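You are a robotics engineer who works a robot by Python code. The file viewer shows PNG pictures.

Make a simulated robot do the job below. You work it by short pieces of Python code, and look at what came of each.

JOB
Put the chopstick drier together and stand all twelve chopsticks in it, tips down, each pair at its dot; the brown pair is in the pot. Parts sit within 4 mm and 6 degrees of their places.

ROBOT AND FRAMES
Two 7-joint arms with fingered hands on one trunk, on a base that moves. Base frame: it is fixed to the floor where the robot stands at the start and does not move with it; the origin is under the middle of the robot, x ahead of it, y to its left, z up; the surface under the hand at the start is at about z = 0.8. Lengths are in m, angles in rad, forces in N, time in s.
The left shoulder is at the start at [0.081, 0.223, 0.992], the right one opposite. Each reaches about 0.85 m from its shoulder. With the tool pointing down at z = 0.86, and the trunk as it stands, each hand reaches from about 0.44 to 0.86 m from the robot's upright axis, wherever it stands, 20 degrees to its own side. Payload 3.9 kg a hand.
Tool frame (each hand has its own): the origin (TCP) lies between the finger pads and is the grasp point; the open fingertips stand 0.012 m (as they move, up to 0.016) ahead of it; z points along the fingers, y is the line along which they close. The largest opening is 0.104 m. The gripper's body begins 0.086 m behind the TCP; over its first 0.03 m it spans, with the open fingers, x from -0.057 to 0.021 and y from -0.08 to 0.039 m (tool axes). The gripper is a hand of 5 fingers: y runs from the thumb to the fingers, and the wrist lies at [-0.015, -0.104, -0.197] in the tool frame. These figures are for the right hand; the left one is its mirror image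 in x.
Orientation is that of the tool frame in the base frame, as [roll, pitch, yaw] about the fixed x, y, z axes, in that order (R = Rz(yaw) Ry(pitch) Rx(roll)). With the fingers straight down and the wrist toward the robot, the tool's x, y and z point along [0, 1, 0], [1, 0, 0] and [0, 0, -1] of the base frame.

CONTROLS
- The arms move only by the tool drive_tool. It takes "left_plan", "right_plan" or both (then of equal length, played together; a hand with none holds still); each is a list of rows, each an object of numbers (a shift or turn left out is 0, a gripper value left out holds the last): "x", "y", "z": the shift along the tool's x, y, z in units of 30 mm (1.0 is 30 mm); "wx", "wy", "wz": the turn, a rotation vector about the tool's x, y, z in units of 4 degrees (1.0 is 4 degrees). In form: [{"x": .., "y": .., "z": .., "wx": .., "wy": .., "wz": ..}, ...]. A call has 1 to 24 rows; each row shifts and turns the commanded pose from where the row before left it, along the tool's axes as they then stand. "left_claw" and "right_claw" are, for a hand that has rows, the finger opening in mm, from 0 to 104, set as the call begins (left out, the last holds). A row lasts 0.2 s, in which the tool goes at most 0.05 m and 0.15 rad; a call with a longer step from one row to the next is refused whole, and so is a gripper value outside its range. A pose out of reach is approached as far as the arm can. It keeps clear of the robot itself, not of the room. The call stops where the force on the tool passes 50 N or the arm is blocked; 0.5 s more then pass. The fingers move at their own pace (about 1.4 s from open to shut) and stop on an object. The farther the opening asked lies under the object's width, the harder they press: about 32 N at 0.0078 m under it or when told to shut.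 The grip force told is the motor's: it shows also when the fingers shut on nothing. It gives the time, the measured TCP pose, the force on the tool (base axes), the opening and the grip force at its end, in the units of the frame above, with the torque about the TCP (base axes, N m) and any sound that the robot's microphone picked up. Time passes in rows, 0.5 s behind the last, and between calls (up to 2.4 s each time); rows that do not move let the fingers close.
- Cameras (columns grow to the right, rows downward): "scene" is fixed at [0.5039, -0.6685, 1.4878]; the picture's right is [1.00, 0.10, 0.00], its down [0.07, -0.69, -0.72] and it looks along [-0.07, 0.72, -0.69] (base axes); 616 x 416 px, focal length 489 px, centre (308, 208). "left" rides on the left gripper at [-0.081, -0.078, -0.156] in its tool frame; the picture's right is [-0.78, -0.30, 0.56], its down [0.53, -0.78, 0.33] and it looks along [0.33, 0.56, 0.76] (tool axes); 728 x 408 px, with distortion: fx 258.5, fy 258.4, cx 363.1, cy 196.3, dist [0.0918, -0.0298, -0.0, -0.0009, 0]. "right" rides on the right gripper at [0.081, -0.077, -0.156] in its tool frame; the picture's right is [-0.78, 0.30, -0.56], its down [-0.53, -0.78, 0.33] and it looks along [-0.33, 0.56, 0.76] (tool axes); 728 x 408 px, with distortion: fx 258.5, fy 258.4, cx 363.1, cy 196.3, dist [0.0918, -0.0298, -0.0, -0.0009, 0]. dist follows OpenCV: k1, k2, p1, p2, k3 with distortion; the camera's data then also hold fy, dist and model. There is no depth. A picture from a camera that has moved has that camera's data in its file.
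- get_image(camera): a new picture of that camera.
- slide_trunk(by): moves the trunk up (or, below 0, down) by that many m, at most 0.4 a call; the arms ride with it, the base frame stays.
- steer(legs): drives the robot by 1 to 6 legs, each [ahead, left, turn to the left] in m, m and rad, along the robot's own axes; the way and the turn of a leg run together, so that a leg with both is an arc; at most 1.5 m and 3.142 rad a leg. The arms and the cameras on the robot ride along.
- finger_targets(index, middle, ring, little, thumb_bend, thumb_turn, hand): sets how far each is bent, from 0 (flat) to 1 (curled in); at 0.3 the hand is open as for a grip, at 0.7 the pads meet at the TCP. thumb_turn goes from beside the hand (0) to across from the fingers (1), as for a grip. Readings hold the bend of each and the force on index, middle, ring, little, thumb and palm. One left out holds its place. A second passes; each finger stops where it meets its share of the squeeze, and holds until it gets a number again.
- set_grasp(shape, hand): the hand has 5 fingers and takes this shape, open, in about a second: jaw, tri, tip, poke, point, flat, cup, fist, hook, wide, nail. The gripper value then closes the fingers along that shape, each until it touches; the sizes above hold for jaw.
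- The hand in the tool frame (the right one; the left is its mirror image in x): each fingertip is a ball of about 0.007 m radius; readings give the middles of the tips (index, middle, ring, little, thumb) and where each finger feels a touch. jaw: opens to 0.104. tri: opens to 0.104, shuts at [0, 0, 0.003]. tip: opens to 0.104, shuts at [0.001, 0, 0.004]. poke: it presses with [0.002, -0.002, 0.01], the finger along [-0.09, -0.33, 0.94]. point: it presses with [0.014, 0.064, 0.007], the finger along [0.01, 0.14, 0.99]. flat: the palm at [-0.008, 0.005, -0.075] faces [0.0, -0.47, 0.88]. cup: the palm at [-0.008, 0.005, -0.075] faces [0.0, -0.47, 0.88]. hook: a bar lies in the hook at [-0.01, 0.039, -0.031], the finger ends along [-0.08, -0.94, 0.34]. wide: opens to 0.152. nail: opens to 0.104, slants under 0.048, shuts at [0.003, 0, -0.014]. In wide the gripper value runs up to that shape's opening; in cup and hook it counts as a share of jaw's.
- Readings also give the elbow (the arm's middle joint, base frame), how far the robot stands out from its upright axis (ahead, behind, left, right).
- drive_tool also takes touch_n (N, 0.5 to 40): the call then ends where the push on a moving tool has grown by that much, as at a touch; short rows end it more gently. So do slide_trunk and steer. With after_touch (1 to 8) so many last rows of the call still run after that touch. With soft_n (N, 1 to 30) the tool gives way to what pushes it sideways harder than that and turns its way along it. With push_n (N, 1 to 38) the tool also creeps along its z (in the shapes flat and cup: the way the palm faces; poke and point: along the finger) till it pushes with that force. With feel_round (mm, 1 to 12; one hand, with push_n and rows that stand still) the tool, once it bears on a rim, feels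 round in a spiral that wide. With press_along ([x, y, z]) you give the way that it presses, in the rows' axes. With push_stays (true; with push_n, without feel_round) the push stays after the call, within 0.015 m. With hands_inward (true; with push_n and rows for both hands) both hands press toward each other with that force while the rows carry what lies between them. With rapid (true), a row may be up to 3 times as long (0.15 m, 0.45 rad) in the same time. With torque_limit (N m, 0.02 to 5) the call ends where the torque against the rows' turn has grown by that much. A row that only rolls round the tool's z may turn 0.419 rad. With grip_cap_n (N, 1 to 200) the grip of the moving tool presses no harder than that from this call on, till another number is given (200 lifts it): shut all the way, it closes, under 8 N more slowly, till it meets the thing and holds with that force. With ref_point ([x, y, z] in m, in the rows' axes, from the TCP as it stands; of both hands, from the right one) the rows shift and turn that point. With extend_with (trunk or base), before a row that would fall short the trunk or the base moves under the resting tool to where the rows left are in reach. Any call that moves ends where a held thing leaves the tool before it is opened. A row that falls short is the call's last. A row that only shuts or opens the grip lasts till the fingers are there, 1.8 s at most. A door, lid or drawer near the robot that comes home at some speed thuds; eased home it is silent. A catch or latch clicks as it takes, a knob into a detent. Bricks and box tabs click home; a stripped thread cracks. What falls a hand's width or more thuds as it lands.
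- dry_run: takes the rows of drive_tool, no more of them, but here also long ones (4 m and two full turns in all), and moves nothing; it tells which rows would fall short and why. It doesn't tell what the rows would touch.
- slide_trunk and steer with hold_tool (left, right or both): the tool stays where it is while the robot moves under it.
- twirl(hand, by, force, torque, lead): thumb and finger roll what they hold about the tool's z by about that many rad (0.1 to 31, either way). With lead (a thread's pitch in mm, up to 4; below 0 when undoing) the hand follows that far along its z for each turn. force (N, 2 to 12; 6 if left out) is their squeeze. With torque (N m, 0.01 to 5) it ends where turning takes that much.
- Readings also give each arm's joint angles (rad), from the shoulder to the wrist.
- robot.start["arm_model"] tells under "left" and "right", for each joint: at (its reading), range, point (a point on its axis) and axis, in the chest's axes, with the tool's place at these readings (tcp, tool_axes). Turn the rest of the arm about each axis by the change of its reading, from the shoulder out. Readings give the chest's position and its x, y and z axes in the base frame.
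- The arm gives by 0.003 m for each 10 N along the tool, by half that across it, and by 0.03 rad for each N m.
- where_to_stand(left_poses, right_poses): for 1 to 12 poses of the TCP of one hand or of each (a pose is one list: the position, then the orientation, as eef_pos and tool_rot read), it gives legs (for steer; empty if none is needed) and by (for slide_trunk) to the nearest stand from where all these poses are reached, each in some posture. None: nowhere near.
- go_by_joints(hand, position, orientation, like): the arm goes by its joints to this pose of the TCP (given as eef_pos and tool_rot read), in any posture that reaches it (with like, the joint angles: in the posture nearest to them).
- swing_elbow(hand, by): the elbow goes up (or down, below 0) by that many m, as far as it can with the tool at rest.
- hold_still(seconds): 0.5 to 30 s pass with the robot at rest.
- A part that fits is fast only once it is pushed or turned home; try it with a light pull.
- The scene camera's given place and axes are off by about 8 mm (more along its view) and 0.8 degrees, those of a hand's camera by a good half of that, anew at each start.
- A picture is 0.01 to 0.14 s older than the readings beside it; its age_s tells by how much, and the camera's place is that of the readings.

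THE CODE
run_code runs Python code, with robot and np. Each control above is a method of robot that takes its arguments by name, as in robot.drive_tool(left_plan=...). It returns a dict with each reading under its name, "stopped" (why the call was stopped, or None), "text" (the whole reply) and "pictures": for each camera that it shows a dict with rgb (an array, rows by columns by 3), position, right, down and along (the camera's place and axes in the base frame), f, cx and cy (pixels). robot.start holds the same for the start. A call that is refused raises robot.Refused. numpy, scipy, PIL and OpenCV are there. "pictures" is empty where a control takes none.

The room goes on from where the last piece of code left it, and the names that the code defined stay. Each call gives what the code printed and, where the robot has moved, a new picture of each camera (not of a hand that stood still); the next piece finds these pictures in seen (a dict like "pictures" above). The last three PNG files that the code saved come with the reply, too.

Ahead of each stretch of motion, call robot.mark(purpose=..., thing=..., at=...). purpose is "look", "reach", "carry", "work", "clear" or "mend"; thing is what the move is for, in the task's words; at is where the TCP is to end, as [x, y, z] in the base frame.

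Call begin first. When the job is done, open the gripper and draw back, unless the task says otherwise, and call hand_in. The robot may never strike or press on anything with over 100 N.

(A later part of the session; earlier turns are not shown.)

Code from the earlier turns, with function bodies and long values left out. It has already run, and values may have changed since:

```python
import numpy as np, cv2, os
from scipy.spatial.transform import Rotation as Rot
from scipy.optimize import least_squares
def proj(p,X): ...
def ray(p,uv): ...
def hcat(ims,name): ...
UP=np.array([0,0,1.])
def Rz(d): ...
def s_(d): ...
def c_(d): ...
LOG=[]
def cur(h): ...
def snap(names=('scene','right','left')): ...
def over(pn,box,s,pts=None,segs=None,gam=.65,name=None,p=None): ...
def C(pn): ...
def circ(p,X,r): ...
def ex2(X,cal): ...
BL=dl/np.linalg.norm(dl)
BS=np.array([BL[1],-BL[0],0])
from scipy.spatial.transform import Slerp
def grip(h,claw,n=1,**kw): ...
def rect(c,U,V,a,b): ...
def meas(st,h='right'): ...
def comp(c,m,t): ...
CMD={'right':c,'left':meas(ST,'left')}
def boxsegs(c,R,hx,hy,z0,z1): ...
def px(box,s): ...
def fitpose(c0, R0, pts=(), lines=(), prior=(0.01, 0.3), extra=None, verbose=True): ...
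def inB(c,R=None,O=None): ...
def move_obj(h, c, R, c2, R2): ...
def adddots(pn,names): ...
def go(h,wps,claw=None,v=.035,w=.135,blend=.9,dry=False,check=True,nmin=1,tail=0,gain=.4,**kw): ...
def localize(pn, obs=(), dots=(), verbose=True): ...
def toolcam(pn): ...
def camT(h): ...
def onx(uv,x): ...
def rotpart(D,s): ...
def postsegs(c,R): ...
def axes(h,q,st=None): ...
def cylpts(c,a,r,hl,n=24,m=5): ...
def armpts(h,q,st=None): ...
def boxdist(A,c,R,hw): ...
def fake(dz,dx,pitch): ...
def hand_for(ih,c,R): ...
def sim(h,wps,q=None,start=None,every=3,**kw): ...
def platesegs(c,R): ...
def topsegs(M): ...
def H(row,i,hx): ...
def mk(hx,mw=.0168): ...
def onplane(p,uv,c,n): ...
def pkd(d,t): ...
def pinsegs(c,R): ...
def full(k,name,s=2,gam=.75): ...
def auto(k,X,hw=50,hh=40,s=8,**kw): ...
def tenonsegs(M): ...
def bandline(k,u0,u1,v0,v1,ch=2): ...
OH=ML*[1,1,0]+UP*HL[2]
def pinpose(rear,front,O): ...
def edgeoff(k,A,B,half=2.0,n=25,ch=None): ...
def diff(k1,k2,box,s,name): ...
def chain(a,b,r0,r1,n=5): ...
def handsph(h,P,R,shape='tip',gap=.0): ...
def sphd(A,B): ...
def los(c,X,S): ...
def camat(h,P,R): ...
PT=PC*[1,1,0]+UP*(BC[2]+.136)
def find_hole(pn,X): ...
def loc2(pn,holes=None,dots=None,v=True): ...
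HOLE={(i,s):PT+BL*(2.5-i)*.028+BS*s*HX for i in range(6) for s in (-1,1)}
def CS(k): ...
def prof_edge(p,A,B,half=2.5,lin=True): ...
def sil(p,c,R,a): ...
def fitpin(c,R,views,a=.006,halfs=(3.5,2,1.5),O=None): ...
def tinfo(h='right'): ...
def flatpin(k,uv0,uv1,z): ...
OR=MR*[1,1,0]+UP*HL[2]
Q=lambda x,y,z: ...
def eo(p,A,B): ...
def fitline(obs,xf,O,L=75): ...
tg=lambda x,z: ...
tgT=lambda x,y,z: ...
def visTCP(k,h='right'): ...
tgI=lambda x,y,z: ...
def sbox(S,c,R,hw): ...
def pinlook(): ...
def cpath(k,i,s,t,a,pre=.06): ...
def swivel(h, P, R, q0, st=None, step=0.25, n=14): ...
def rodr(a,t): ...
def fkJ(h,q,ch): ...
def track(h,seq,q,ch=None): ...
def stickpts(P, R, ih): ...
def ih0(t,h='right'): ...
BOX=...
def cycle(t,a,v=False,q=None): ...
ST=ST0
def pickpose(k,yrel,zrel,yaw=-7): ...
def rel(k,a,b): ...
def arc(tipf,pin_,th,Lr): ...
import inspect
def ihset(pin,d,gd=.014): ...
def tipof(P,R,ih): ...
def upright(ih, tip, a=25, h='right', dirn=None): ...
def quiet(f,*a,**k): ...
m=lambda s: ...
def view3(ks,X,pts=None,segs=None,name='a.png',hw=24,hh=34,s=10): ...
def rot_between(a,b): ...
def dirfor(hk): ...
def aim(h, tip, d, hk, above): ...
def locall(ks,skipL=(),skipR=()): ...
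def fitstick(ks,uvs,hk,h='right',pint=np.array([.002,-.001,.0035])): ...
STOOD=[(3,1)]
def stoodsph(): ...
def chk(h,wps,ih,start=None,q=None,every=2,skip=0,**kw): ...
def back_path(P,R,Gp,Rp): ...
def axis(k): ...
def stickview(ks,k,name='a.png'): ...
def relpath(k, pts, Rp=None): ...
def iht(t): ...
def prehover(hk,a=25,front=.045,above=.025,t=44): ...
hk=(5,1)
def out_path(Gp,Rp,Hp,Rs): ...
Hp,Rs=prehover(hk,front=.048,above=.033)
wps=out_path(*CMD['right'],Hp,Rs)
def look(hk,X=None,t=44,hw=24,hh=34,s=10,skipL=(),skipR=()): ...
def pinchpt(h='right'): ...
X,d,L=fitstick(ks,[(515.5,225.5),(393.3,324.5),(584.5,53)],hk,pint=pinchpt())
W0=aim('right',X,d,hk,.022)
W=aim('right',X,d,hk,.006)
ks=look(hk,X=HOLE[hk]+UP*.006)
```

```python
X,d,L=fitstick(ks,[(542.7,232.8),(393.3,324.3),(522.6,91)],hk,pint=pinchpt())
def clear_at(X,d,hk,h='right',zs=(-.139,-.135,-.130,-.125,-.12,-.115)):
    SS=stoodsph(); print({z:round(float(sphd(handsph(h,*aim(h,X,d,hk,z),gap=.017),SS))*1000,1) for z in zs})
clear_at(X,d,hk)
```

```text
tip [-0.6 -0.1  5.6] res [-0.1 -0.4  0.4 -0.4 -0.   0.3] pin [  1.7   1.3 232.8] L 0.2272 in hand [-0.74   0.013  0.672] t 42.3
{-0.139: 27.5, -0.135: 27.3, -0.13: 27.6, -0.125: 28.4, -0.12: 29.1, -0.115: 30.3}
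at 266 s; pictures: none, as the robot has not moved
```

```python
def insert(X,d,hk,depth=-.137,h='right'):
    W1=aim(h,X,d,hk,.002); W2=aim(h,X,d,hk,-.015); W3=aim(h,X,d,hk,depth+.012); W4=aim(h,X,d,hk,depth)
    go(h,[(*W1,.004),(*W2,.009),(*W3,.024),(*W4,.008)],w=.04,blend=.6)
    o='left' if h=='right' else 'right'
    ks=snap(); tinfo(h)
    a=over(ks[0],(440,110,600,330),4,p=CS(ks[0])); b=over(ks[2],(430,0,620,280),3) if h=='right' else full(ks[1],None,s=1); hcat([a,b],'a.png'); return ks
ks=insert(X,d,hk)
```

```text
t 268.3 rows 11 stopped:  | at [ 0.7888 -0.1761  1.0608] err mm [1.8 1.4 4.9] deg [ 0.05 -0.57  0.1 ] F [-0.6, -0.3, 3.7] open 0.005 ff [6.3, 0.0, 0.0, 0.0, 6.3, 0.0] q [ 0.98  0.33 -0.71  1.23  0.17 -1.09  1.81] elbow [0.3411, -0.3165, 1.1052]
kept ['s94', 'r98', 'l53']
t 268.3 open 0.005 ff [6.3, 0.0, 0.0, 0.0, 6.3, 0.0] F [-0.6, -0.3, 3.7] tips [[1.6, 4.1, 1.9], [1.6, -6.1, 1.6]] dist 10.2 world [[0.7932, -0.1779, 1.0606], [0.787, -0.1698, 1.061]]
  touch 0 [0.0025, 0.0019, 0.0024] from ball (world mm) [-0.5  2.3  0.4]
  touch 4 [0.0014, -0.0037, 0.0021] from ball (world mm) [ 1.6 -1.8 -0.5]
at 268 s; pictures: scene, right, a.png
```

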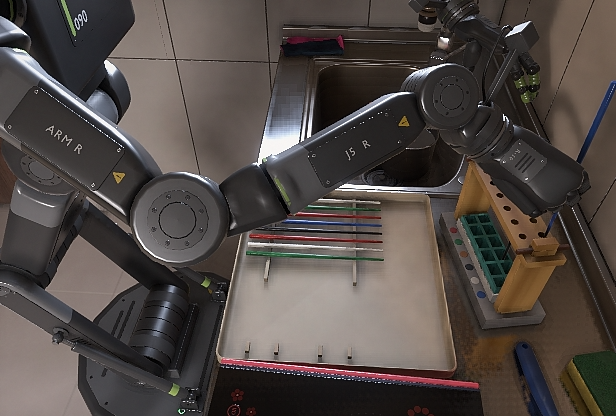

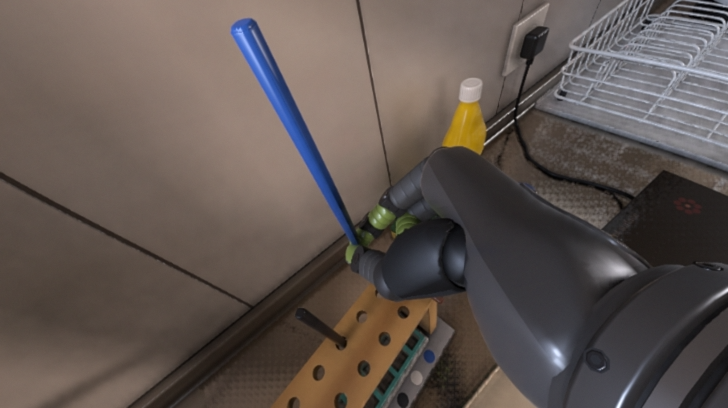

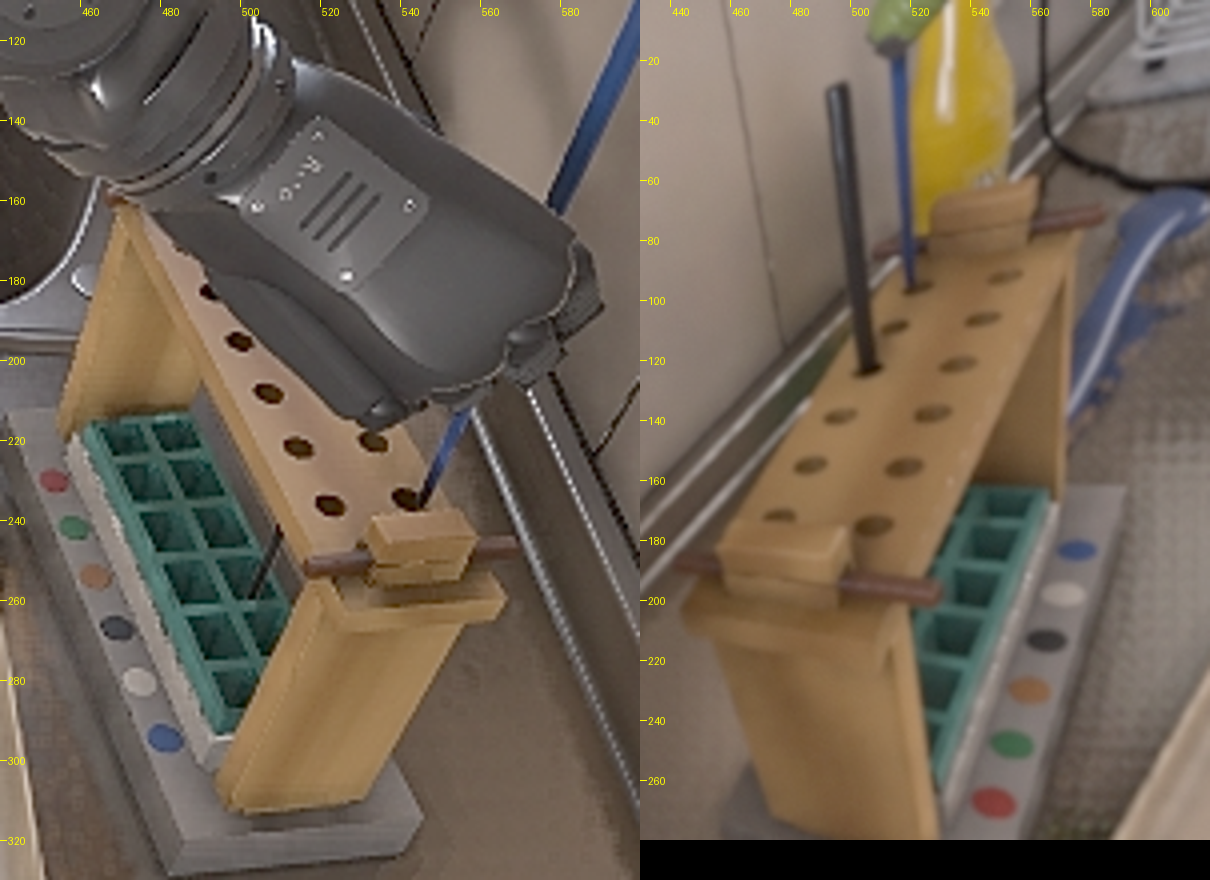

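```python
locall(ks,[(3,1),(4,1),(5,1)],[(3,1),(4,1),(5,1),(5,-1)])
view3([ks[0],ks[2]],HOLE[hk],pts=HOLE,hw=30,hh=30,s=10)
a=over(ks[1],(320,195,410,310),8); b=over(ks[2],(490,0,550,60),12); hcat([a,b],'b.png')
for l in LOG[-4:]: print(l['time'],l['right_eef_pos'],np.round(l['right_tool_rot'],4),np.round(l['right_joint angles'],3),l.get('chest'))
print(ST['text'])
```

```text
r98 5 pose fix [-0.2 -0.6  0.1 -2.2 -1.  -1. ] res 5.2
l53 12 pose fix [-3.  -2.7 -3.  -0.7 -2.5 -3.1] res 1.8
s94 (511, 204, 571, 264)
l53 (491, 66, 551, 126)
259.0 [0.3575, -0.1588, 0.8198] [3.133 0.698 3.047] [ 0.374  1.1   -1.403  2.168 -0.323 -0.471  0.185] None
264.0 [0.7372, -0.1864, 1.2254] [ 3.124 -0.801  0.644] [ 1.19   0.401 -0.642  1.504  0.316 -1.527  1.7  ] None
265.6 [0.7881, -0.1748, 1.1989] [-3.124 -0.824  0.619] [ 1.216  0.323 -0.675  1.265  0.293 -1.342  1.705] None
268.3 [0.7888, -0.1761, 1.0608] [-3.118 -0.834  0.617] [ 0.979  0.333 -0.707  1.229  0.168 -1.094  1.81 ] None
time: 268.3
left_eef_pos: [0.7546, 0.1017, 1.0123]
left_tool_rot: [2.767, 0.242, 0.952]
left_force: [0.2, -0.8, 0.9]
left_wrist_torque: [-0.02, -0.02, 0.03]
left_opening: 0.1038
left_grasp_force: 0.0
left_shape: jaw
left_bend: [0.3, 0.3, 0.3, 0.3, 0.3, 0.97]
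left_finger forces: [0.0, 0.0, 0.0, 0.0, 0.1, 0.0]
left_fingertips: [[-0.0062, 0.0577, 0.0033], [0.011, 0.0588, 0.0046], [0.0281, 0.0596, 0.0003], [0.044, 0.057, -0.0188], [-0.0005, -0.0587, 0.0021]]
left_joint angles: [1.105, 0.377, -0.894, 0.904, 1.477, -0.726, -0.365]
left_elbow: [0.3516, 0.3302, 1.1393]
right_eef_pos: [0.7888, -0.1761, 1.0608]
right_tool_rot: [-3.118, -0.834, 0.617]
right_force: [-0.6, -0.3, 3.7]
right_wrist_torque: [0.0, 0.0, 0.02]
right_opening: 0.005
right_grasp_force: 10.0
right_shape: tip
right_bend: [0.71, 1.0, 1.0, 1.0, 0.69, 1.0]
right_finger forces: [6.3, 0.0, 0.0, 0.0, 6.3, 0.0]
right_fingertips: [[0.0016, 0.0041, 0.0019], [-0.0078, -0.002, -0.0585], [-0.0251, -0.0041, -0.0661], [-0.0368, -0.0045, -0.0716], [0.0016, -0.0061, 0.0016]]
right_touch: [[0.0025, 0.0019, 0.0024], -, -, -, [0.0014, -0.0037, 0.0021]]
right_joint angles: [0.979, 0.333, -0.707, 1.229, 0.168, -1.094, 1.81]
right_elbow: [0.3411, -0.3165, 1.1052]
right joints allow a turn about the tool's z of: [1.222, -2.094]
trunk travel left (down, up): [-0.383, 0.009]
robot x, y, heading: [0.0577, -0.0031, 0.004]
stands out: [0.772, 0.307, 0.407, 0.396]
chest position: [0.0324, 0.0008, 1.2691]
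chest axes: [[1.0, -0.0001, -0.0028], [0.0001, 1.0, -0.0002], [0.0028, 0.0002, 1.0]]
at 268 s; pictures: a.png, b.png
```

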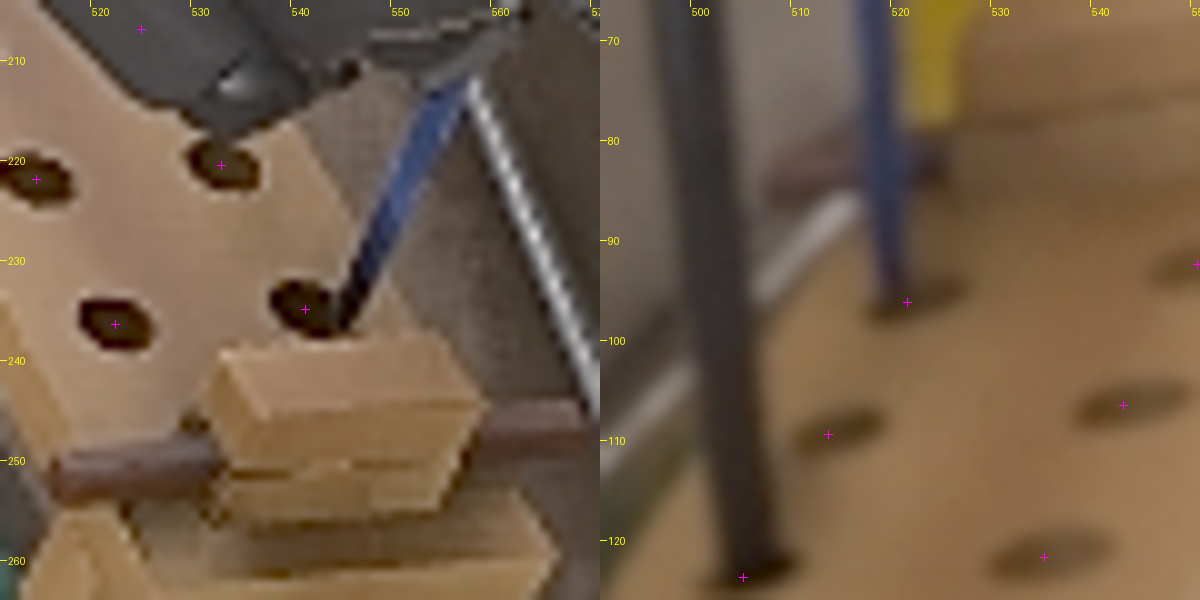

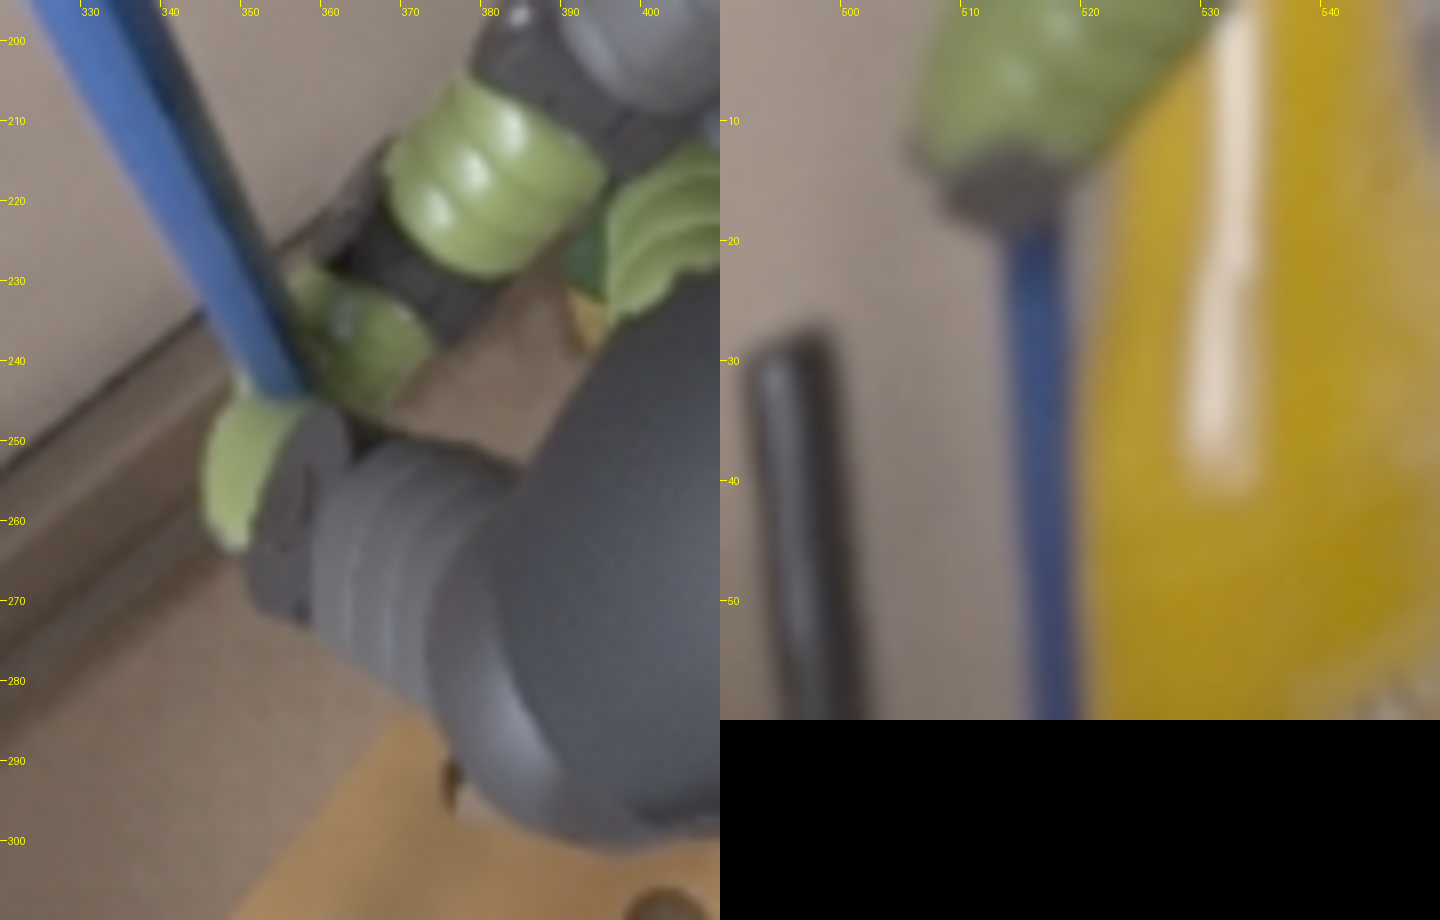

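```python
X,d,L=fitstick(ks,[(545,236.3),None,(520.3,95.3)],hk,pint=pinchpt())
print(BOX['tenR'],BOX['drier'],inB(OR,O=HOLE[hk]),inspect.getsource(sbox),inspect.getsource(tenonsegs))
Pm,Rm=visTCP(ks[1]); SS=stoodsph()
def fine_obs():
    # spheres for the right/left tenon and pin
    S=[]
    for O in (OR,OH):
        S+=[np.r_[O+BS*s,.0035] for s in np.linspace(-.034,.034,20)]
        S+=[np.r_[O+BS*s+BL*l+UP*z,.003] for s in np.linspace(-.011,.011,7) for l in (-.004,0,.004) for z in (0,.005,.010)]
    return np.array(S)
FO=fine_obs(); PLATE=np.array([np.r_[PT+BS*s+BL*l-UP*.003,.003] for s in np.linspace(-.024,.024,13) for l in np.linspace(-.11,.11,56)])
for da in (-60,-45,-30,-15,0,15,30):
    out=[]
    for z in (.02,.025,.03,.035,.04,.045):
        D=Rz(da)@rot_between(d,-UP); Rn=D@Rm; Pn=HOLE[hk]+UP*z-Rn@pinchpt(); S=handsph('right',Pn,Rn,gap=.012)
        out.append((z,round(float(sphd(S,SS))*1e3),round(float(sphd(S,FO))*1e3),round(float(sphd(S,PLATE))*1e3)))
    print(da,out)
```

```text
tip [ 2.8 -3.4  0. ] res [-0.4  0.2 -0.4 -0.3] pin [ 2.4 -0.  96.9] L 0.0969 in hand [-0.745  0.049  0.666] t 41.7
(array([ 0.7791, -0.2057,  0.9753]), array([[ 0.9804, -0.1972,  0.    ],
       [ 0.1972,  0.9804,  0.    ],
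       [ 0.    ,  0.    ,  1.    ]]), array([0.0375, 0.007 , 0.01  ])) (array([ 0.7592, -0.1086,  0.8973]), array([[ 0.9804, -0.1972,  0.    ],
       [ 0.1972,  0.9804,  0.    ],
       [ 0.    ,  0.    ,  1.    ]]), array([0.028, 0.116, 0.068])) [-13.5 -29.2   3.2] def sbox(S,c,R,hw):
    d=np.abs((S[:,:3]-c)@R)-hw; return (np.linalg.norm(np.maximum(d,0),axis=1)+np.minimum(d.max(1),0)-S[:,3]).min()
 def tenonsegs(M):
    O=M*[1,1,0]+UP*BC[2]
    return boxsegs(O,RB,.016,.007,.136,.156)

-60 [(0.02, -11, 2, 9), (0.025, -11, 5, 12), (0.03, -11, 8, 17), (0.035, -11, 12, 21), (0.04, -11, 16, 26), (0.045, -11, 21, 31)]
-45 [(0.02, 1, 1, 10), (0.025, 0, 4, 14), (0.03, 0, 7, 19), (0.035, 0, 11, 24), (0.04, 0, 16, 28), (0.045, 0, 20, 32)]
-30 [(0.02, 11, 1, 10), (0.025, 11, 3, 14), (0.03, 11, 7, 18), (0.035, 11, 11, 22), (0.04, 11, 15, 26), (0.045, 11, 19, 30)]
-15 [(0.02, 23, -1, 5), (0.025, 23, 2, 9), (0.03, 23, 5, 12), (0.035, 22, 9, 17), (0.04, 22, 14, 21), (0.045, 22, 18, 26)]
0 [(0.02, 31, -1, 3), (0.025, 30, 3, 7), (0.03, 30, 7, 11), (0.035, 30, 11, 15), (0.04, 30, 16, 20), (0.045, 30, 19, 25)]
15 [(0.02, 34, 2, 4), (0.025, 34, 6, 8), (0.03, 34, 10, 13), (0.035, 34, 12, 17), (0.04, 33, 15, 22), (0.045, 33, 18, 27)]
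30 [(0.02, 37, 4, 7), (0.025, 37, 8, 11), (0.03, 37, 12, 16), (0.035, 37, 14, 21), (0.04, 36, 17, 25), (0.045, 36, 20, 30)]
at 268 s; pictures: none, as the robot has not moved
```

```python
robot.mark(purpose='mend',thing='blue chopstick',at=(HOLE[hk]+UP*.031).tolist())
P,R=CMD['right']; W=aim('right',X,d,hk,.008)
go('right',[(P+UP*.007,R,.004),(*W,.003)],w=.03,blend=.4)
ks=look(hk,X=HOLE[hk]+UP*.004,hw=20,hh=24,s=12)
```

```text
t 269.6 rows 4 stopped:  | at [ 0.7869 -0.1758  1.0634] err mm [ 1.3  1.7 -0.4] deg [-0.1  -0.08  0.02] F [0.5, 0.4, 0.1] open 0.005 ff [6.0, 0.0, 0.1, 0.0, 6.1, 0.0] q [ 0.98  0.34 -0.69  1.24  0.21 -1.12  1.8 ] elbow [0.3392, -0.3204, 1.1044]
kept ['s95', 'r99', 'l54']
t 269.6 open 0.005 ff [6.0, 0.0, 0.1, 0.0, 6.1, 0.0] F [0.5, 0.4, 0.1] tips [[1.6, 4.1, 1.9], [-0.9, -4.6, 0.9]] dist 9.1 world [[0.7913, -0.1776, 1.0631], [0.7842, -0.172, 1.0624]]
  touch 0 [0.0031, 0.0028, 0.0015] from ball (world mm) [-0.1  1.4  1.4]
  touch 4 [-0.0004, -0.0033, 0.0022] from ball (world mm) [ 1.8 -0.3 -0.6]
r99 6 pose fix [ 1.8 -0.2 -0.5 -2.3  1.1 -0.5] res 4.6
l54 12 pose fix [-3.2 -2.  -2.6 -0.8 -2.5 -2.9] res 4.1
s95 (522, 209, 562, 257)
r99 (358, 263, 398, 311)
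l54 (501, 68, 541, 116)
at 270 s; pictures: scene, right, a.png
```

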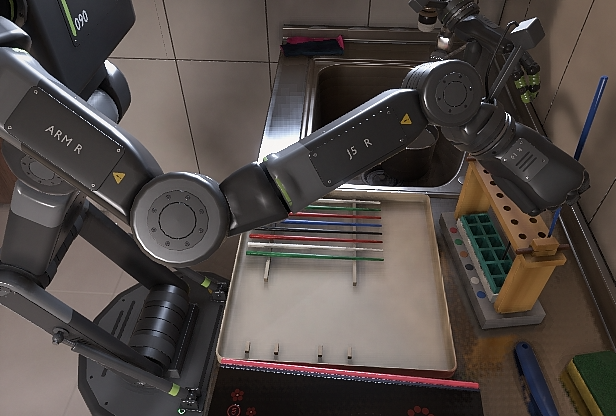

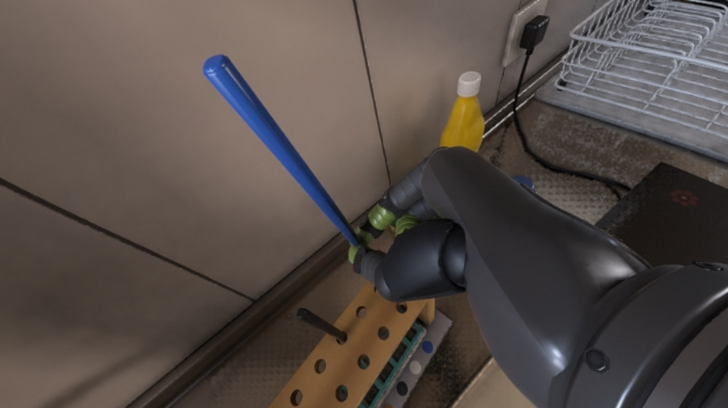

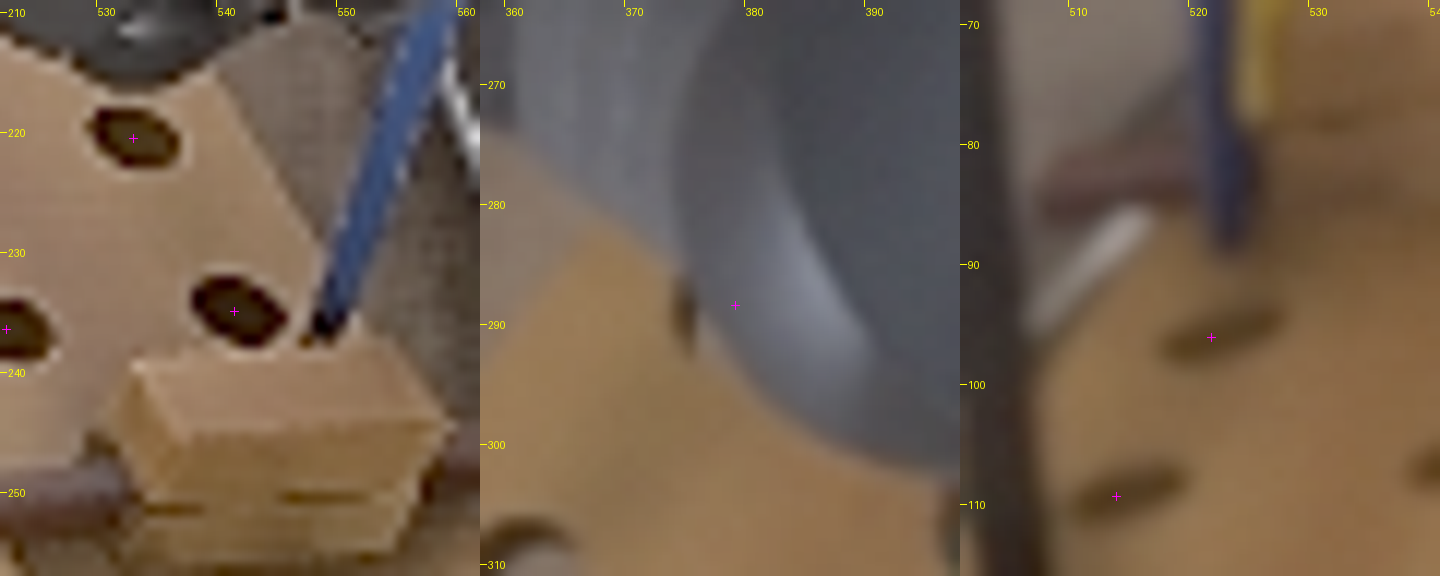

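```python
a=over(ks[0],(585,62,616,100),10,p=CS(ks[0])); b=over(ks[1],(190,40,250,100),8); c=over(ks[1],(330,215,390,285),8); hcat([a,b,c],'a.png')
X,d,L=fitstick(ks,[(548.9,236.5),None,(523.6,88.5)],hk,pint=pinchpt())
top=X-d*.24; print(proj(CS(ks[0]),top),proj(C(ks[1]),top))
```

```text
tip [ 2.1 -9.7  5.6] res [-1.5  0.8 -1.3 -0.9] pin [-0.6 -1.5 99. ] L 0.0938 in hand [-0.734  0.146  0.663] t 41.5
[[609.9037  75.3127]] [[207.4402  41.1144]]
at 270 s; pictures: a.png
```

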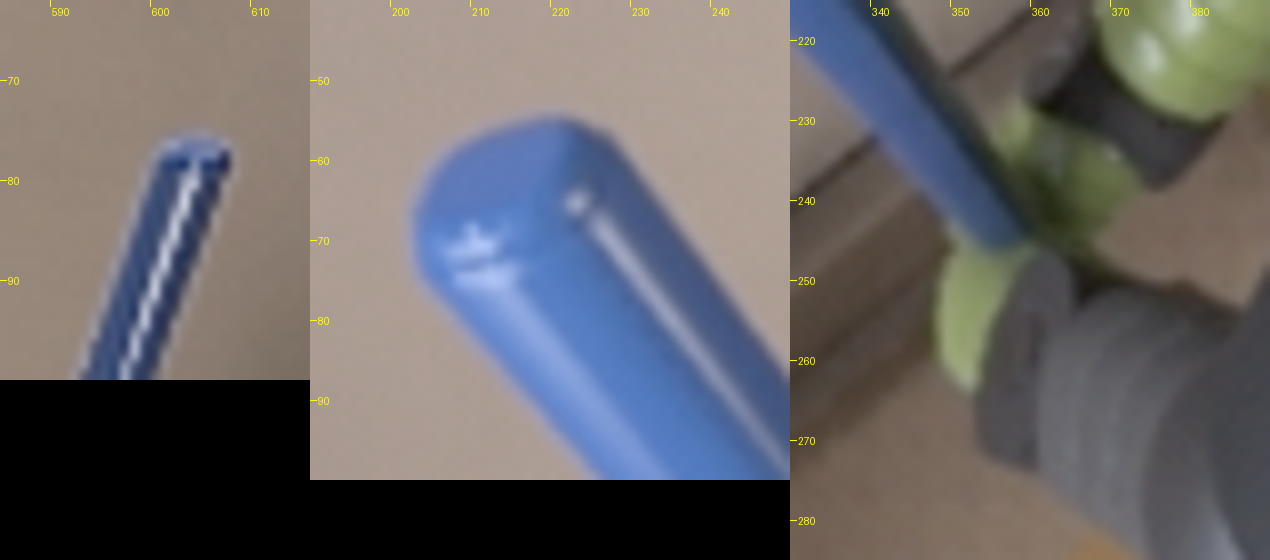

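```python
def fit2(obs_tip,obs_top,X0,T0):
    f=lambda x:np.r_[np.concatenate([proj(CS(k),x[:3])[0]-uv for k,uv in obs_tip]),np.concatenate([proj(CS(k),x[3:])[0]-uv for k,uv in obs_top])*.5,(np.linalg.norm(x[:3]-x[3:])-.2395)*1000]
    r=least_squares(f,np.r_[X0,T0]); print('res',r.fun.round(1)); return r.x[:3],r.x[3:]
Xt,Tt=fit2([(ks[0],np.array([548.9,236.5])),(ks[2],np.array([523.6,88.5]))],[(ks[0],np.array([604.5,77.5])),(ks[1],np.array([213.,63]))],X,top)
print(inB(Xt,O=HOLE[hk]),inB(Tt,O=HOLE[hk])); dd=(Xt-Tt)/np.linalg.norm(Xt-Tt); print(inB(Xt-dd*.094,O=HOLE[hk]))
view3([ks[0],ks[2]],HOLE[hk]+UP*.02,pts=HOLE,segs=[(Xt,Tt)],hw=30,hh=40,s=10)
```

```text
res [-1.5  1.4 -1.3 -0.3 -0.5 -0.6 -0.1 -0.3 -0.8]
[  2.2 -10.    4.7] [ -8.9  14.3 241.9]
[-2.2 -0.5 98.1]
s95 (516, 185, 576, 265)
l54 (490, 39, 550, 119)
at 270 s; pictures: a.png
```

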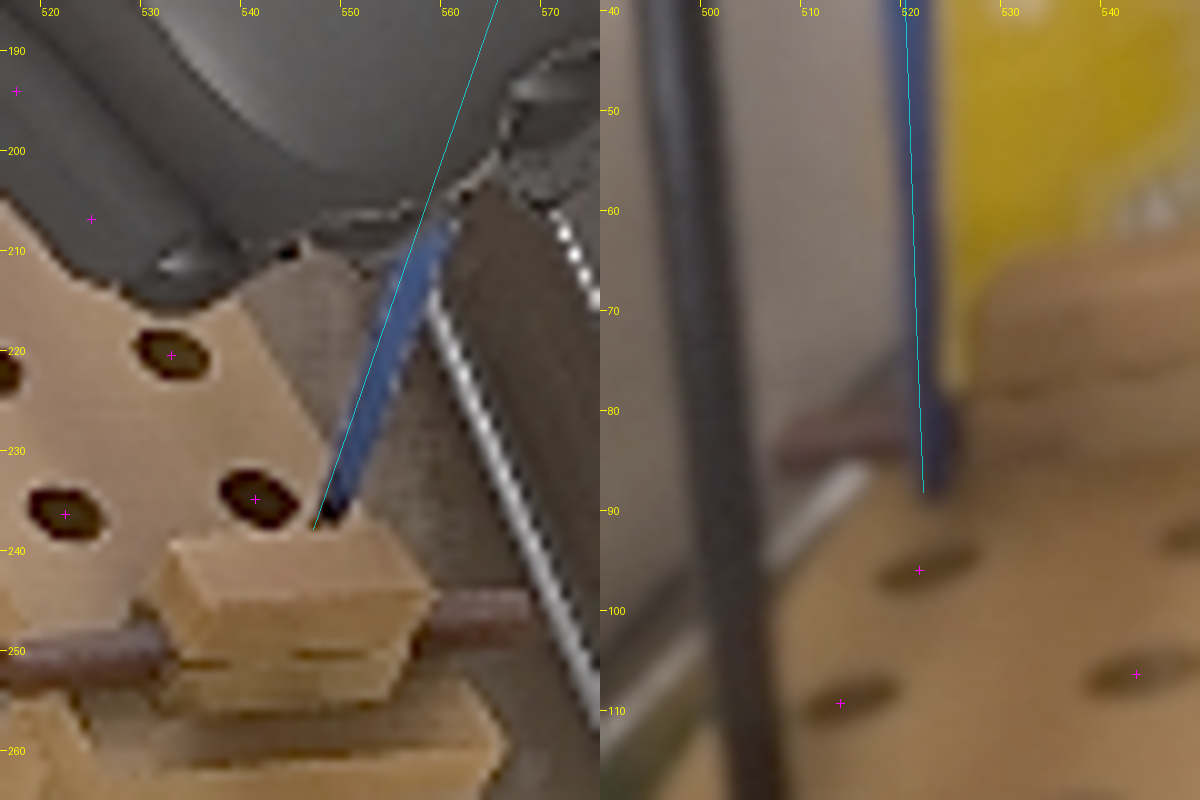

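```python
ks=snap(); locall(ks,[(3,1),(4,1),(5,1)],[(3,1),(4,1),(5,1),(5,-1)])
view3([ks[0],ks[2]],HOLE[hk]+UP*.02,pts=HOLE,hw=30,hh=40,s=10)
def fit3(obs_tip,obs_top,obs_line,X0,T0):
    def f(x):
        r=[proj(CS(k),x[:3])[0]-uv for k,uv in obs_tip]+[(proj(CS(k),x[3:])[0]-uv)*.5 for k,uv in obs_top]
        for k,uv in obs_line:
            p=CS(k); n=np.cross(x[:3]-p['position'],x[3:]-p['position']); n/=np.linalg.norm(n); r.append([n@ray(p,np.array(uv,float))*p['f']])
        return np.r_[np.concatenate(r),(np.linalg.norm(x[:3]-x[3:])-.2395)*1000]
    r=least_squares(f,np.r_[X0,T0]); print('res',r.fun.round(1)); return r.x[:3],r.x[3:]
Xt,Tt=fit3([(ks[2],np.array([523.6,88.5]))],[(ks[0],np.array([604.5,77.5])),(ks[1],np.array([213.,63]))],[(ks[0],(550.3,233)),(ks[0],(557.3,212)),(ks[2],(521,41))],X,top)
print(inB(Xt,O=HOLE[hk]),inB(Tt,O=HOLE[hk]),proj(CS(ks[0]),Xt)); tinfo()
```

```text
kept ['s96', 'r100', 'l55']
r100 6 pose fix [ 1.7 -0.2 -0.5 -2.3  1.1 -0.5] res 4.6
l55 12 pose fix [-3.4 -2.1 -2.9 -0.8 -2.4 -2.9] res 4.3
s96 (516, 185, 576, 265)
l55 (490, 40, 550, 120)
res [-0.1 -0.2  0.2 -0.2  0.1  0.1  0.2 -0.1 -0.1  0.1]
[  1.8 -12.5   3.1] [ -7.2  13.9 241.1] [[547.4976 240.0553]]
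t 269.6 open 0.005 ff [6.0, 0.0, 0.1, 0.0, 6.1, 0.0] F [0.5, 0.4, 0.1] tips [[1.6, 4.1, 1.9], [-0.9, -4.6, 0.9]] dist 9.1 world [[0.7913, -0.1776, 1.0631], [0.7842, -0.172, 1.0624]]
  touch 0 [0.0031, 0.0028, 0.0015] from ball (world mm) [-0.1  1.4  1.4]
  touch 4 [-0.0004, -0.0033, 0.0022] from ball (world mm) [ 1.8 -0.3 -0.6]
at 270 s; pictures: a.png
```

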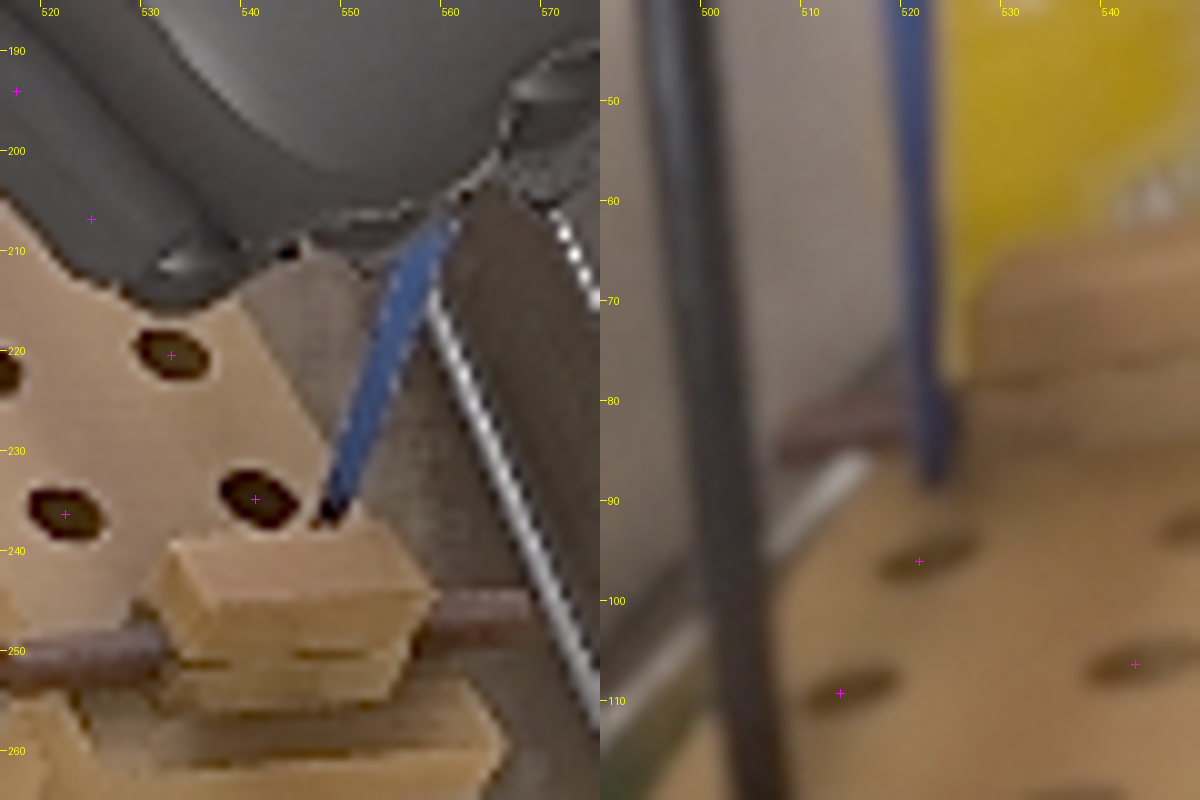

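```python
X=Xt; d=(Xt-Tt)/np.linalg.norm(Xt-Tt)
W=aim('right',X,d,hk,.0045); P,R=CMD['right']; print((W[0]-P).round(4))
go('right',[(*W,.003)],w=.03,blend=.5)
ks=look(hk,X=HOLE[hk]+UP*.012,hw=20,hh=24,s=12)
a=over(ks[0],(590,62,616,100),10,p=CS(ks[0])); b=over(ks[1],(180,25,250,100),8); hcat([a,b],'b.png')
```

```text
[0.0024 0.0025 0.002 ]
t 271.0 rows 5 stopped:  | at [ 0.7889 -0.1747  1.0651] err mm [ 0.3 -0.4 -0.5] deg [-0.05  0.06 -0.01] F [-1.4, 0.0, 0.0] open 0.0026 ff [6.6, 0.0, 0.1, 0.0, 6.5, 0.1] q [ 1.01  0.32 -0.64  1.18  0.32 -1.15  1.76] elbow [0.3477, -0.3145, 1.115]
kept ['s97', 'r101', 'l56']
t 271.0 open 0.0026 ff [6.6, 0.0, 0.1, 0.0, 6.5, 0.1] F [-1.4, 0.0, 0.0] tips [[2.3, 3.7, 3.5], [2.4, -4.9, 2.3]] dist 8.7 world [[0.7943, -0.1751, 1.0638], [0.7888, -0.1689, 1.0662]]
  touch 0 [0.0017, 0.0034, 0.0029] from ball (world mm) [-0.9 -0.3  0. ]
  touch 4 [0.0027, -0.0017, 0.0015] from ball (world mm) [ 1.6 -2.9  0.2]
r101 11 pose fix [ 0.4  1.2 -0.1 -2.4 -1.1 -1.7] res 6.3
l56 12 pose fix [-2.8 -2.  -2.7 -0.8 -2.6 -2.9] res 4.4
s97 (524, 205, 564, 253)
r101 (363, 250, 403, 298)
l56 (501, 62, 541, 110)
at 271 s; pictures: scene, right, a.png, b.png
```

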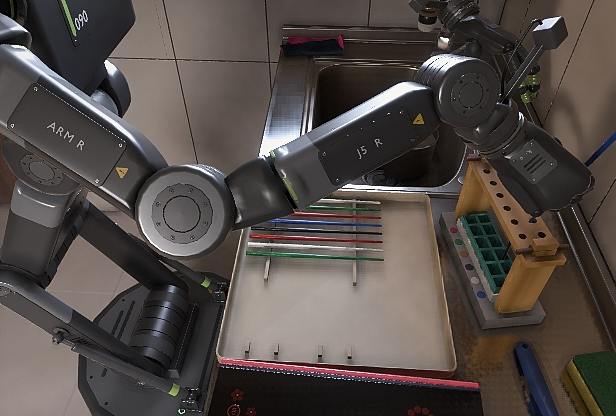

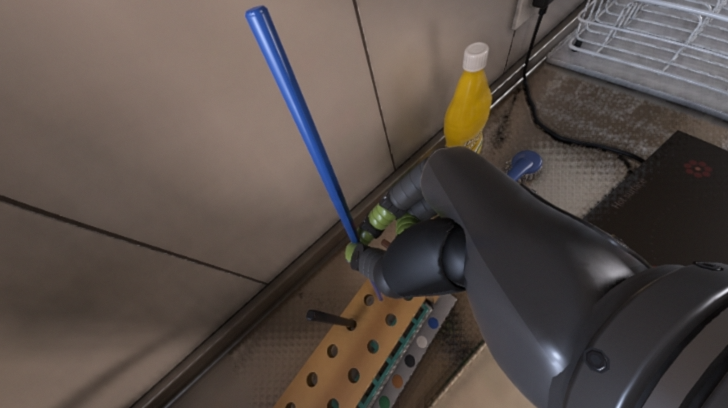

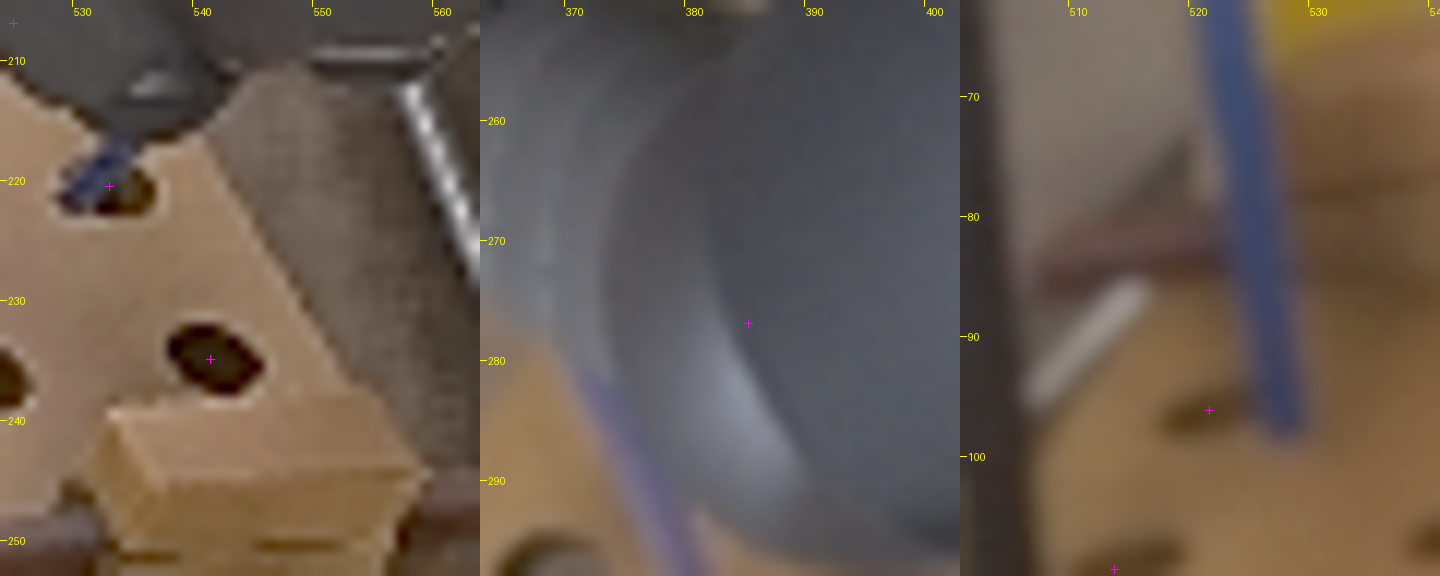

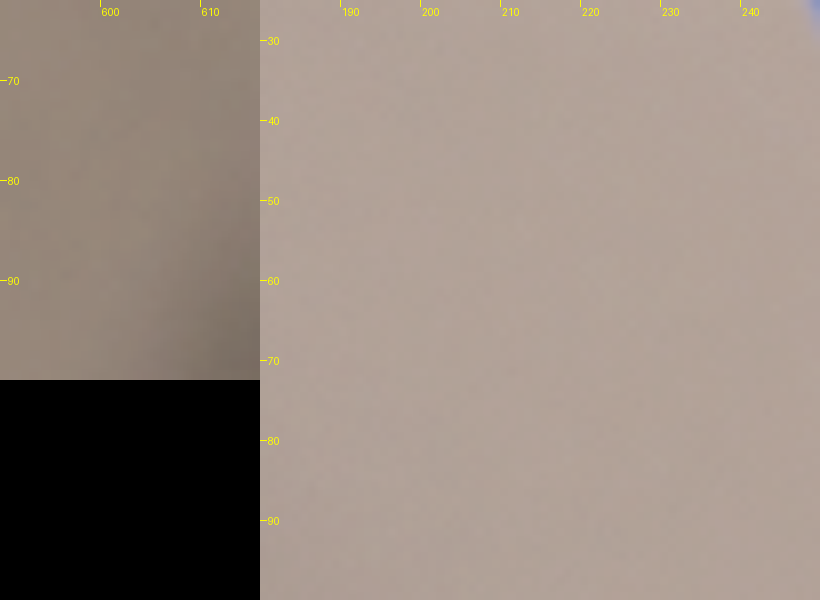

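```python
a=over(ks[0],(570,120,616,175),8,p=CS(ks[0])); b=over(ks[1],(230,0,290,60),7); c=over(ks[1],(335,220,400,315),7); e=over(ks[2],(495,0,545,110),6); hcat([a,b,c],'a.png'); e.save('b.png')
```

```text
at 271 s; pictures: a.png, b.png
```

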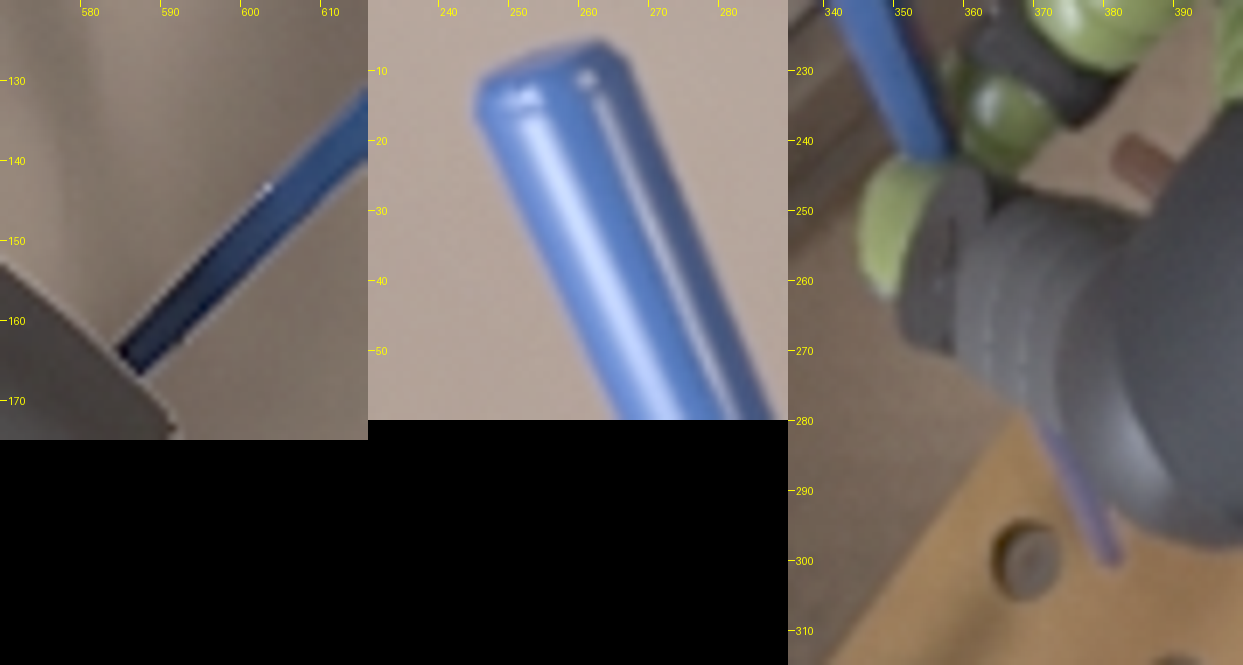

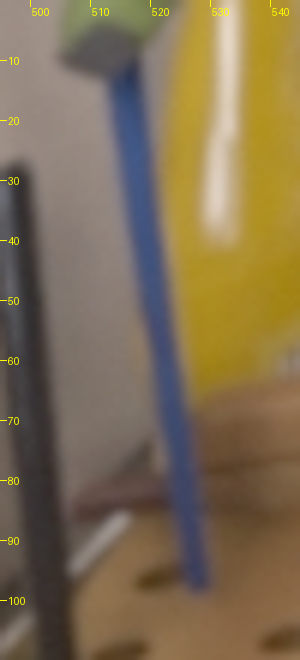

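```python
Xt,Tt=fit3([(ks[2],np.array([528.2,98.])),(ks[0],np.array([529.8,221.8])),(ks[1],np.array([381.3,300.]))],[(ks[1],np.array([255.,10.5]))],[(ks[0],(586.5,165)),(ks[0],(615.5,135.5)),(ks[2],(516,15))],X,top)
print(inB(Xt,O=HOLE[hk]),inB(Tt,O=HOLE[hk])); X=Xt; d=(Xt-Tt)/np.linalg.norm(Xt-Tt); print(np.degrees(np.arccos(-d[2])))
Pv,Rv=visTCP(ks[1]); pin=Pv+Rv@pinchpt(); print('in hand',Rv.T@d,'pin along',(X-pin)@d,'offset in tool',Rv.T@((X-pin)-d*((X-pin)@d))*1000)
```

```text
res [-0.2  0.4 -0.6  0.2  0.3 -0.2 -0.  -0.3  0.3  0.1  0.3 -0.6]
[-11.8  19.7   7. ] [ 22.8 -27.  238.7]
14.081762533468947
in hand [-0.7672 -0.0615  0.6385] pin along 0.09704513321765877 offset in tool [-1.2023 -0.0828 -1.4526]
at 271 s; pictures: none, as the robot has not moved
```

```python
def aimd(h,tip,d,T,dt):
    D=rot_between(d,dt); P,R=CMD[h]; return T+D@(P-tip),D@R
dt=d+(-UP); dt/=np.linalg.norm(dt)
W=aimd('right',X,d,HOLE[hk]-dt*.004,dt); P,R=CMD['right']; print((W[0]-P).round(4))
go('right',[(*W,.003)],w=.025,blend=.5)
ks=look(hk,X=HOLE[hk]+UP*.012,hw=20,hh=24,s=12)
```

```text
[ 0.0072 -0.0095 -0.0008]
t 272.6 rows 6 stopped:  | at [ 0.7957 -0.1839  1.0644] err mm [-0.2  0.1 -0.3] deg [-0.11 -0.15  0.22] F [0.2, -0.2, -0.1] open 0.0002 ff [7.7, 0.1, 0.0, 0.1, 7.6, 0.1] q [ 0.99  0.33 -0.67  1.19  0.22 -1.07  1.78] elbow [0.3414, -0.3167, 1.1104]
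kept ['s98', 'r102', 'l57']
t 272.6 open 0.0002 ff [7.7, 0.1, 0.0, 0.1, 7.6, 0.1] F [0.2, -0.2, -0.1] tips [[2.3, 3.7, 3.5], [0.7, -3.5, 2.4]] dist 7.5 world [[0.8012, -0.1844, 1.0636], [0.7954, -0.1797, 1.0635]]
  touch 0 [0.0013, 0.0027, 0.0034] from ball (world mm) [-1.2  0.4 -0.6]
  touch 4 [0.0009, -0.0018, 0.0014] from ball (world mm) [ 0.5 -1.8  0.7]
r102 6 pose fix [ 0.2 -0.4 -0.6 -2.   0.4 -1.8] res 4.3
l57 11 pose fix [-3.  -1.5 -1.4 -1.  -2.4 -2.9] res 1.1
s98 (524, 205, 564, 253)
r102 (360, 274, 400, 322)
l57 (501, 62, 541, 110)
at 273 s; pictures: scene, right, a.png
```

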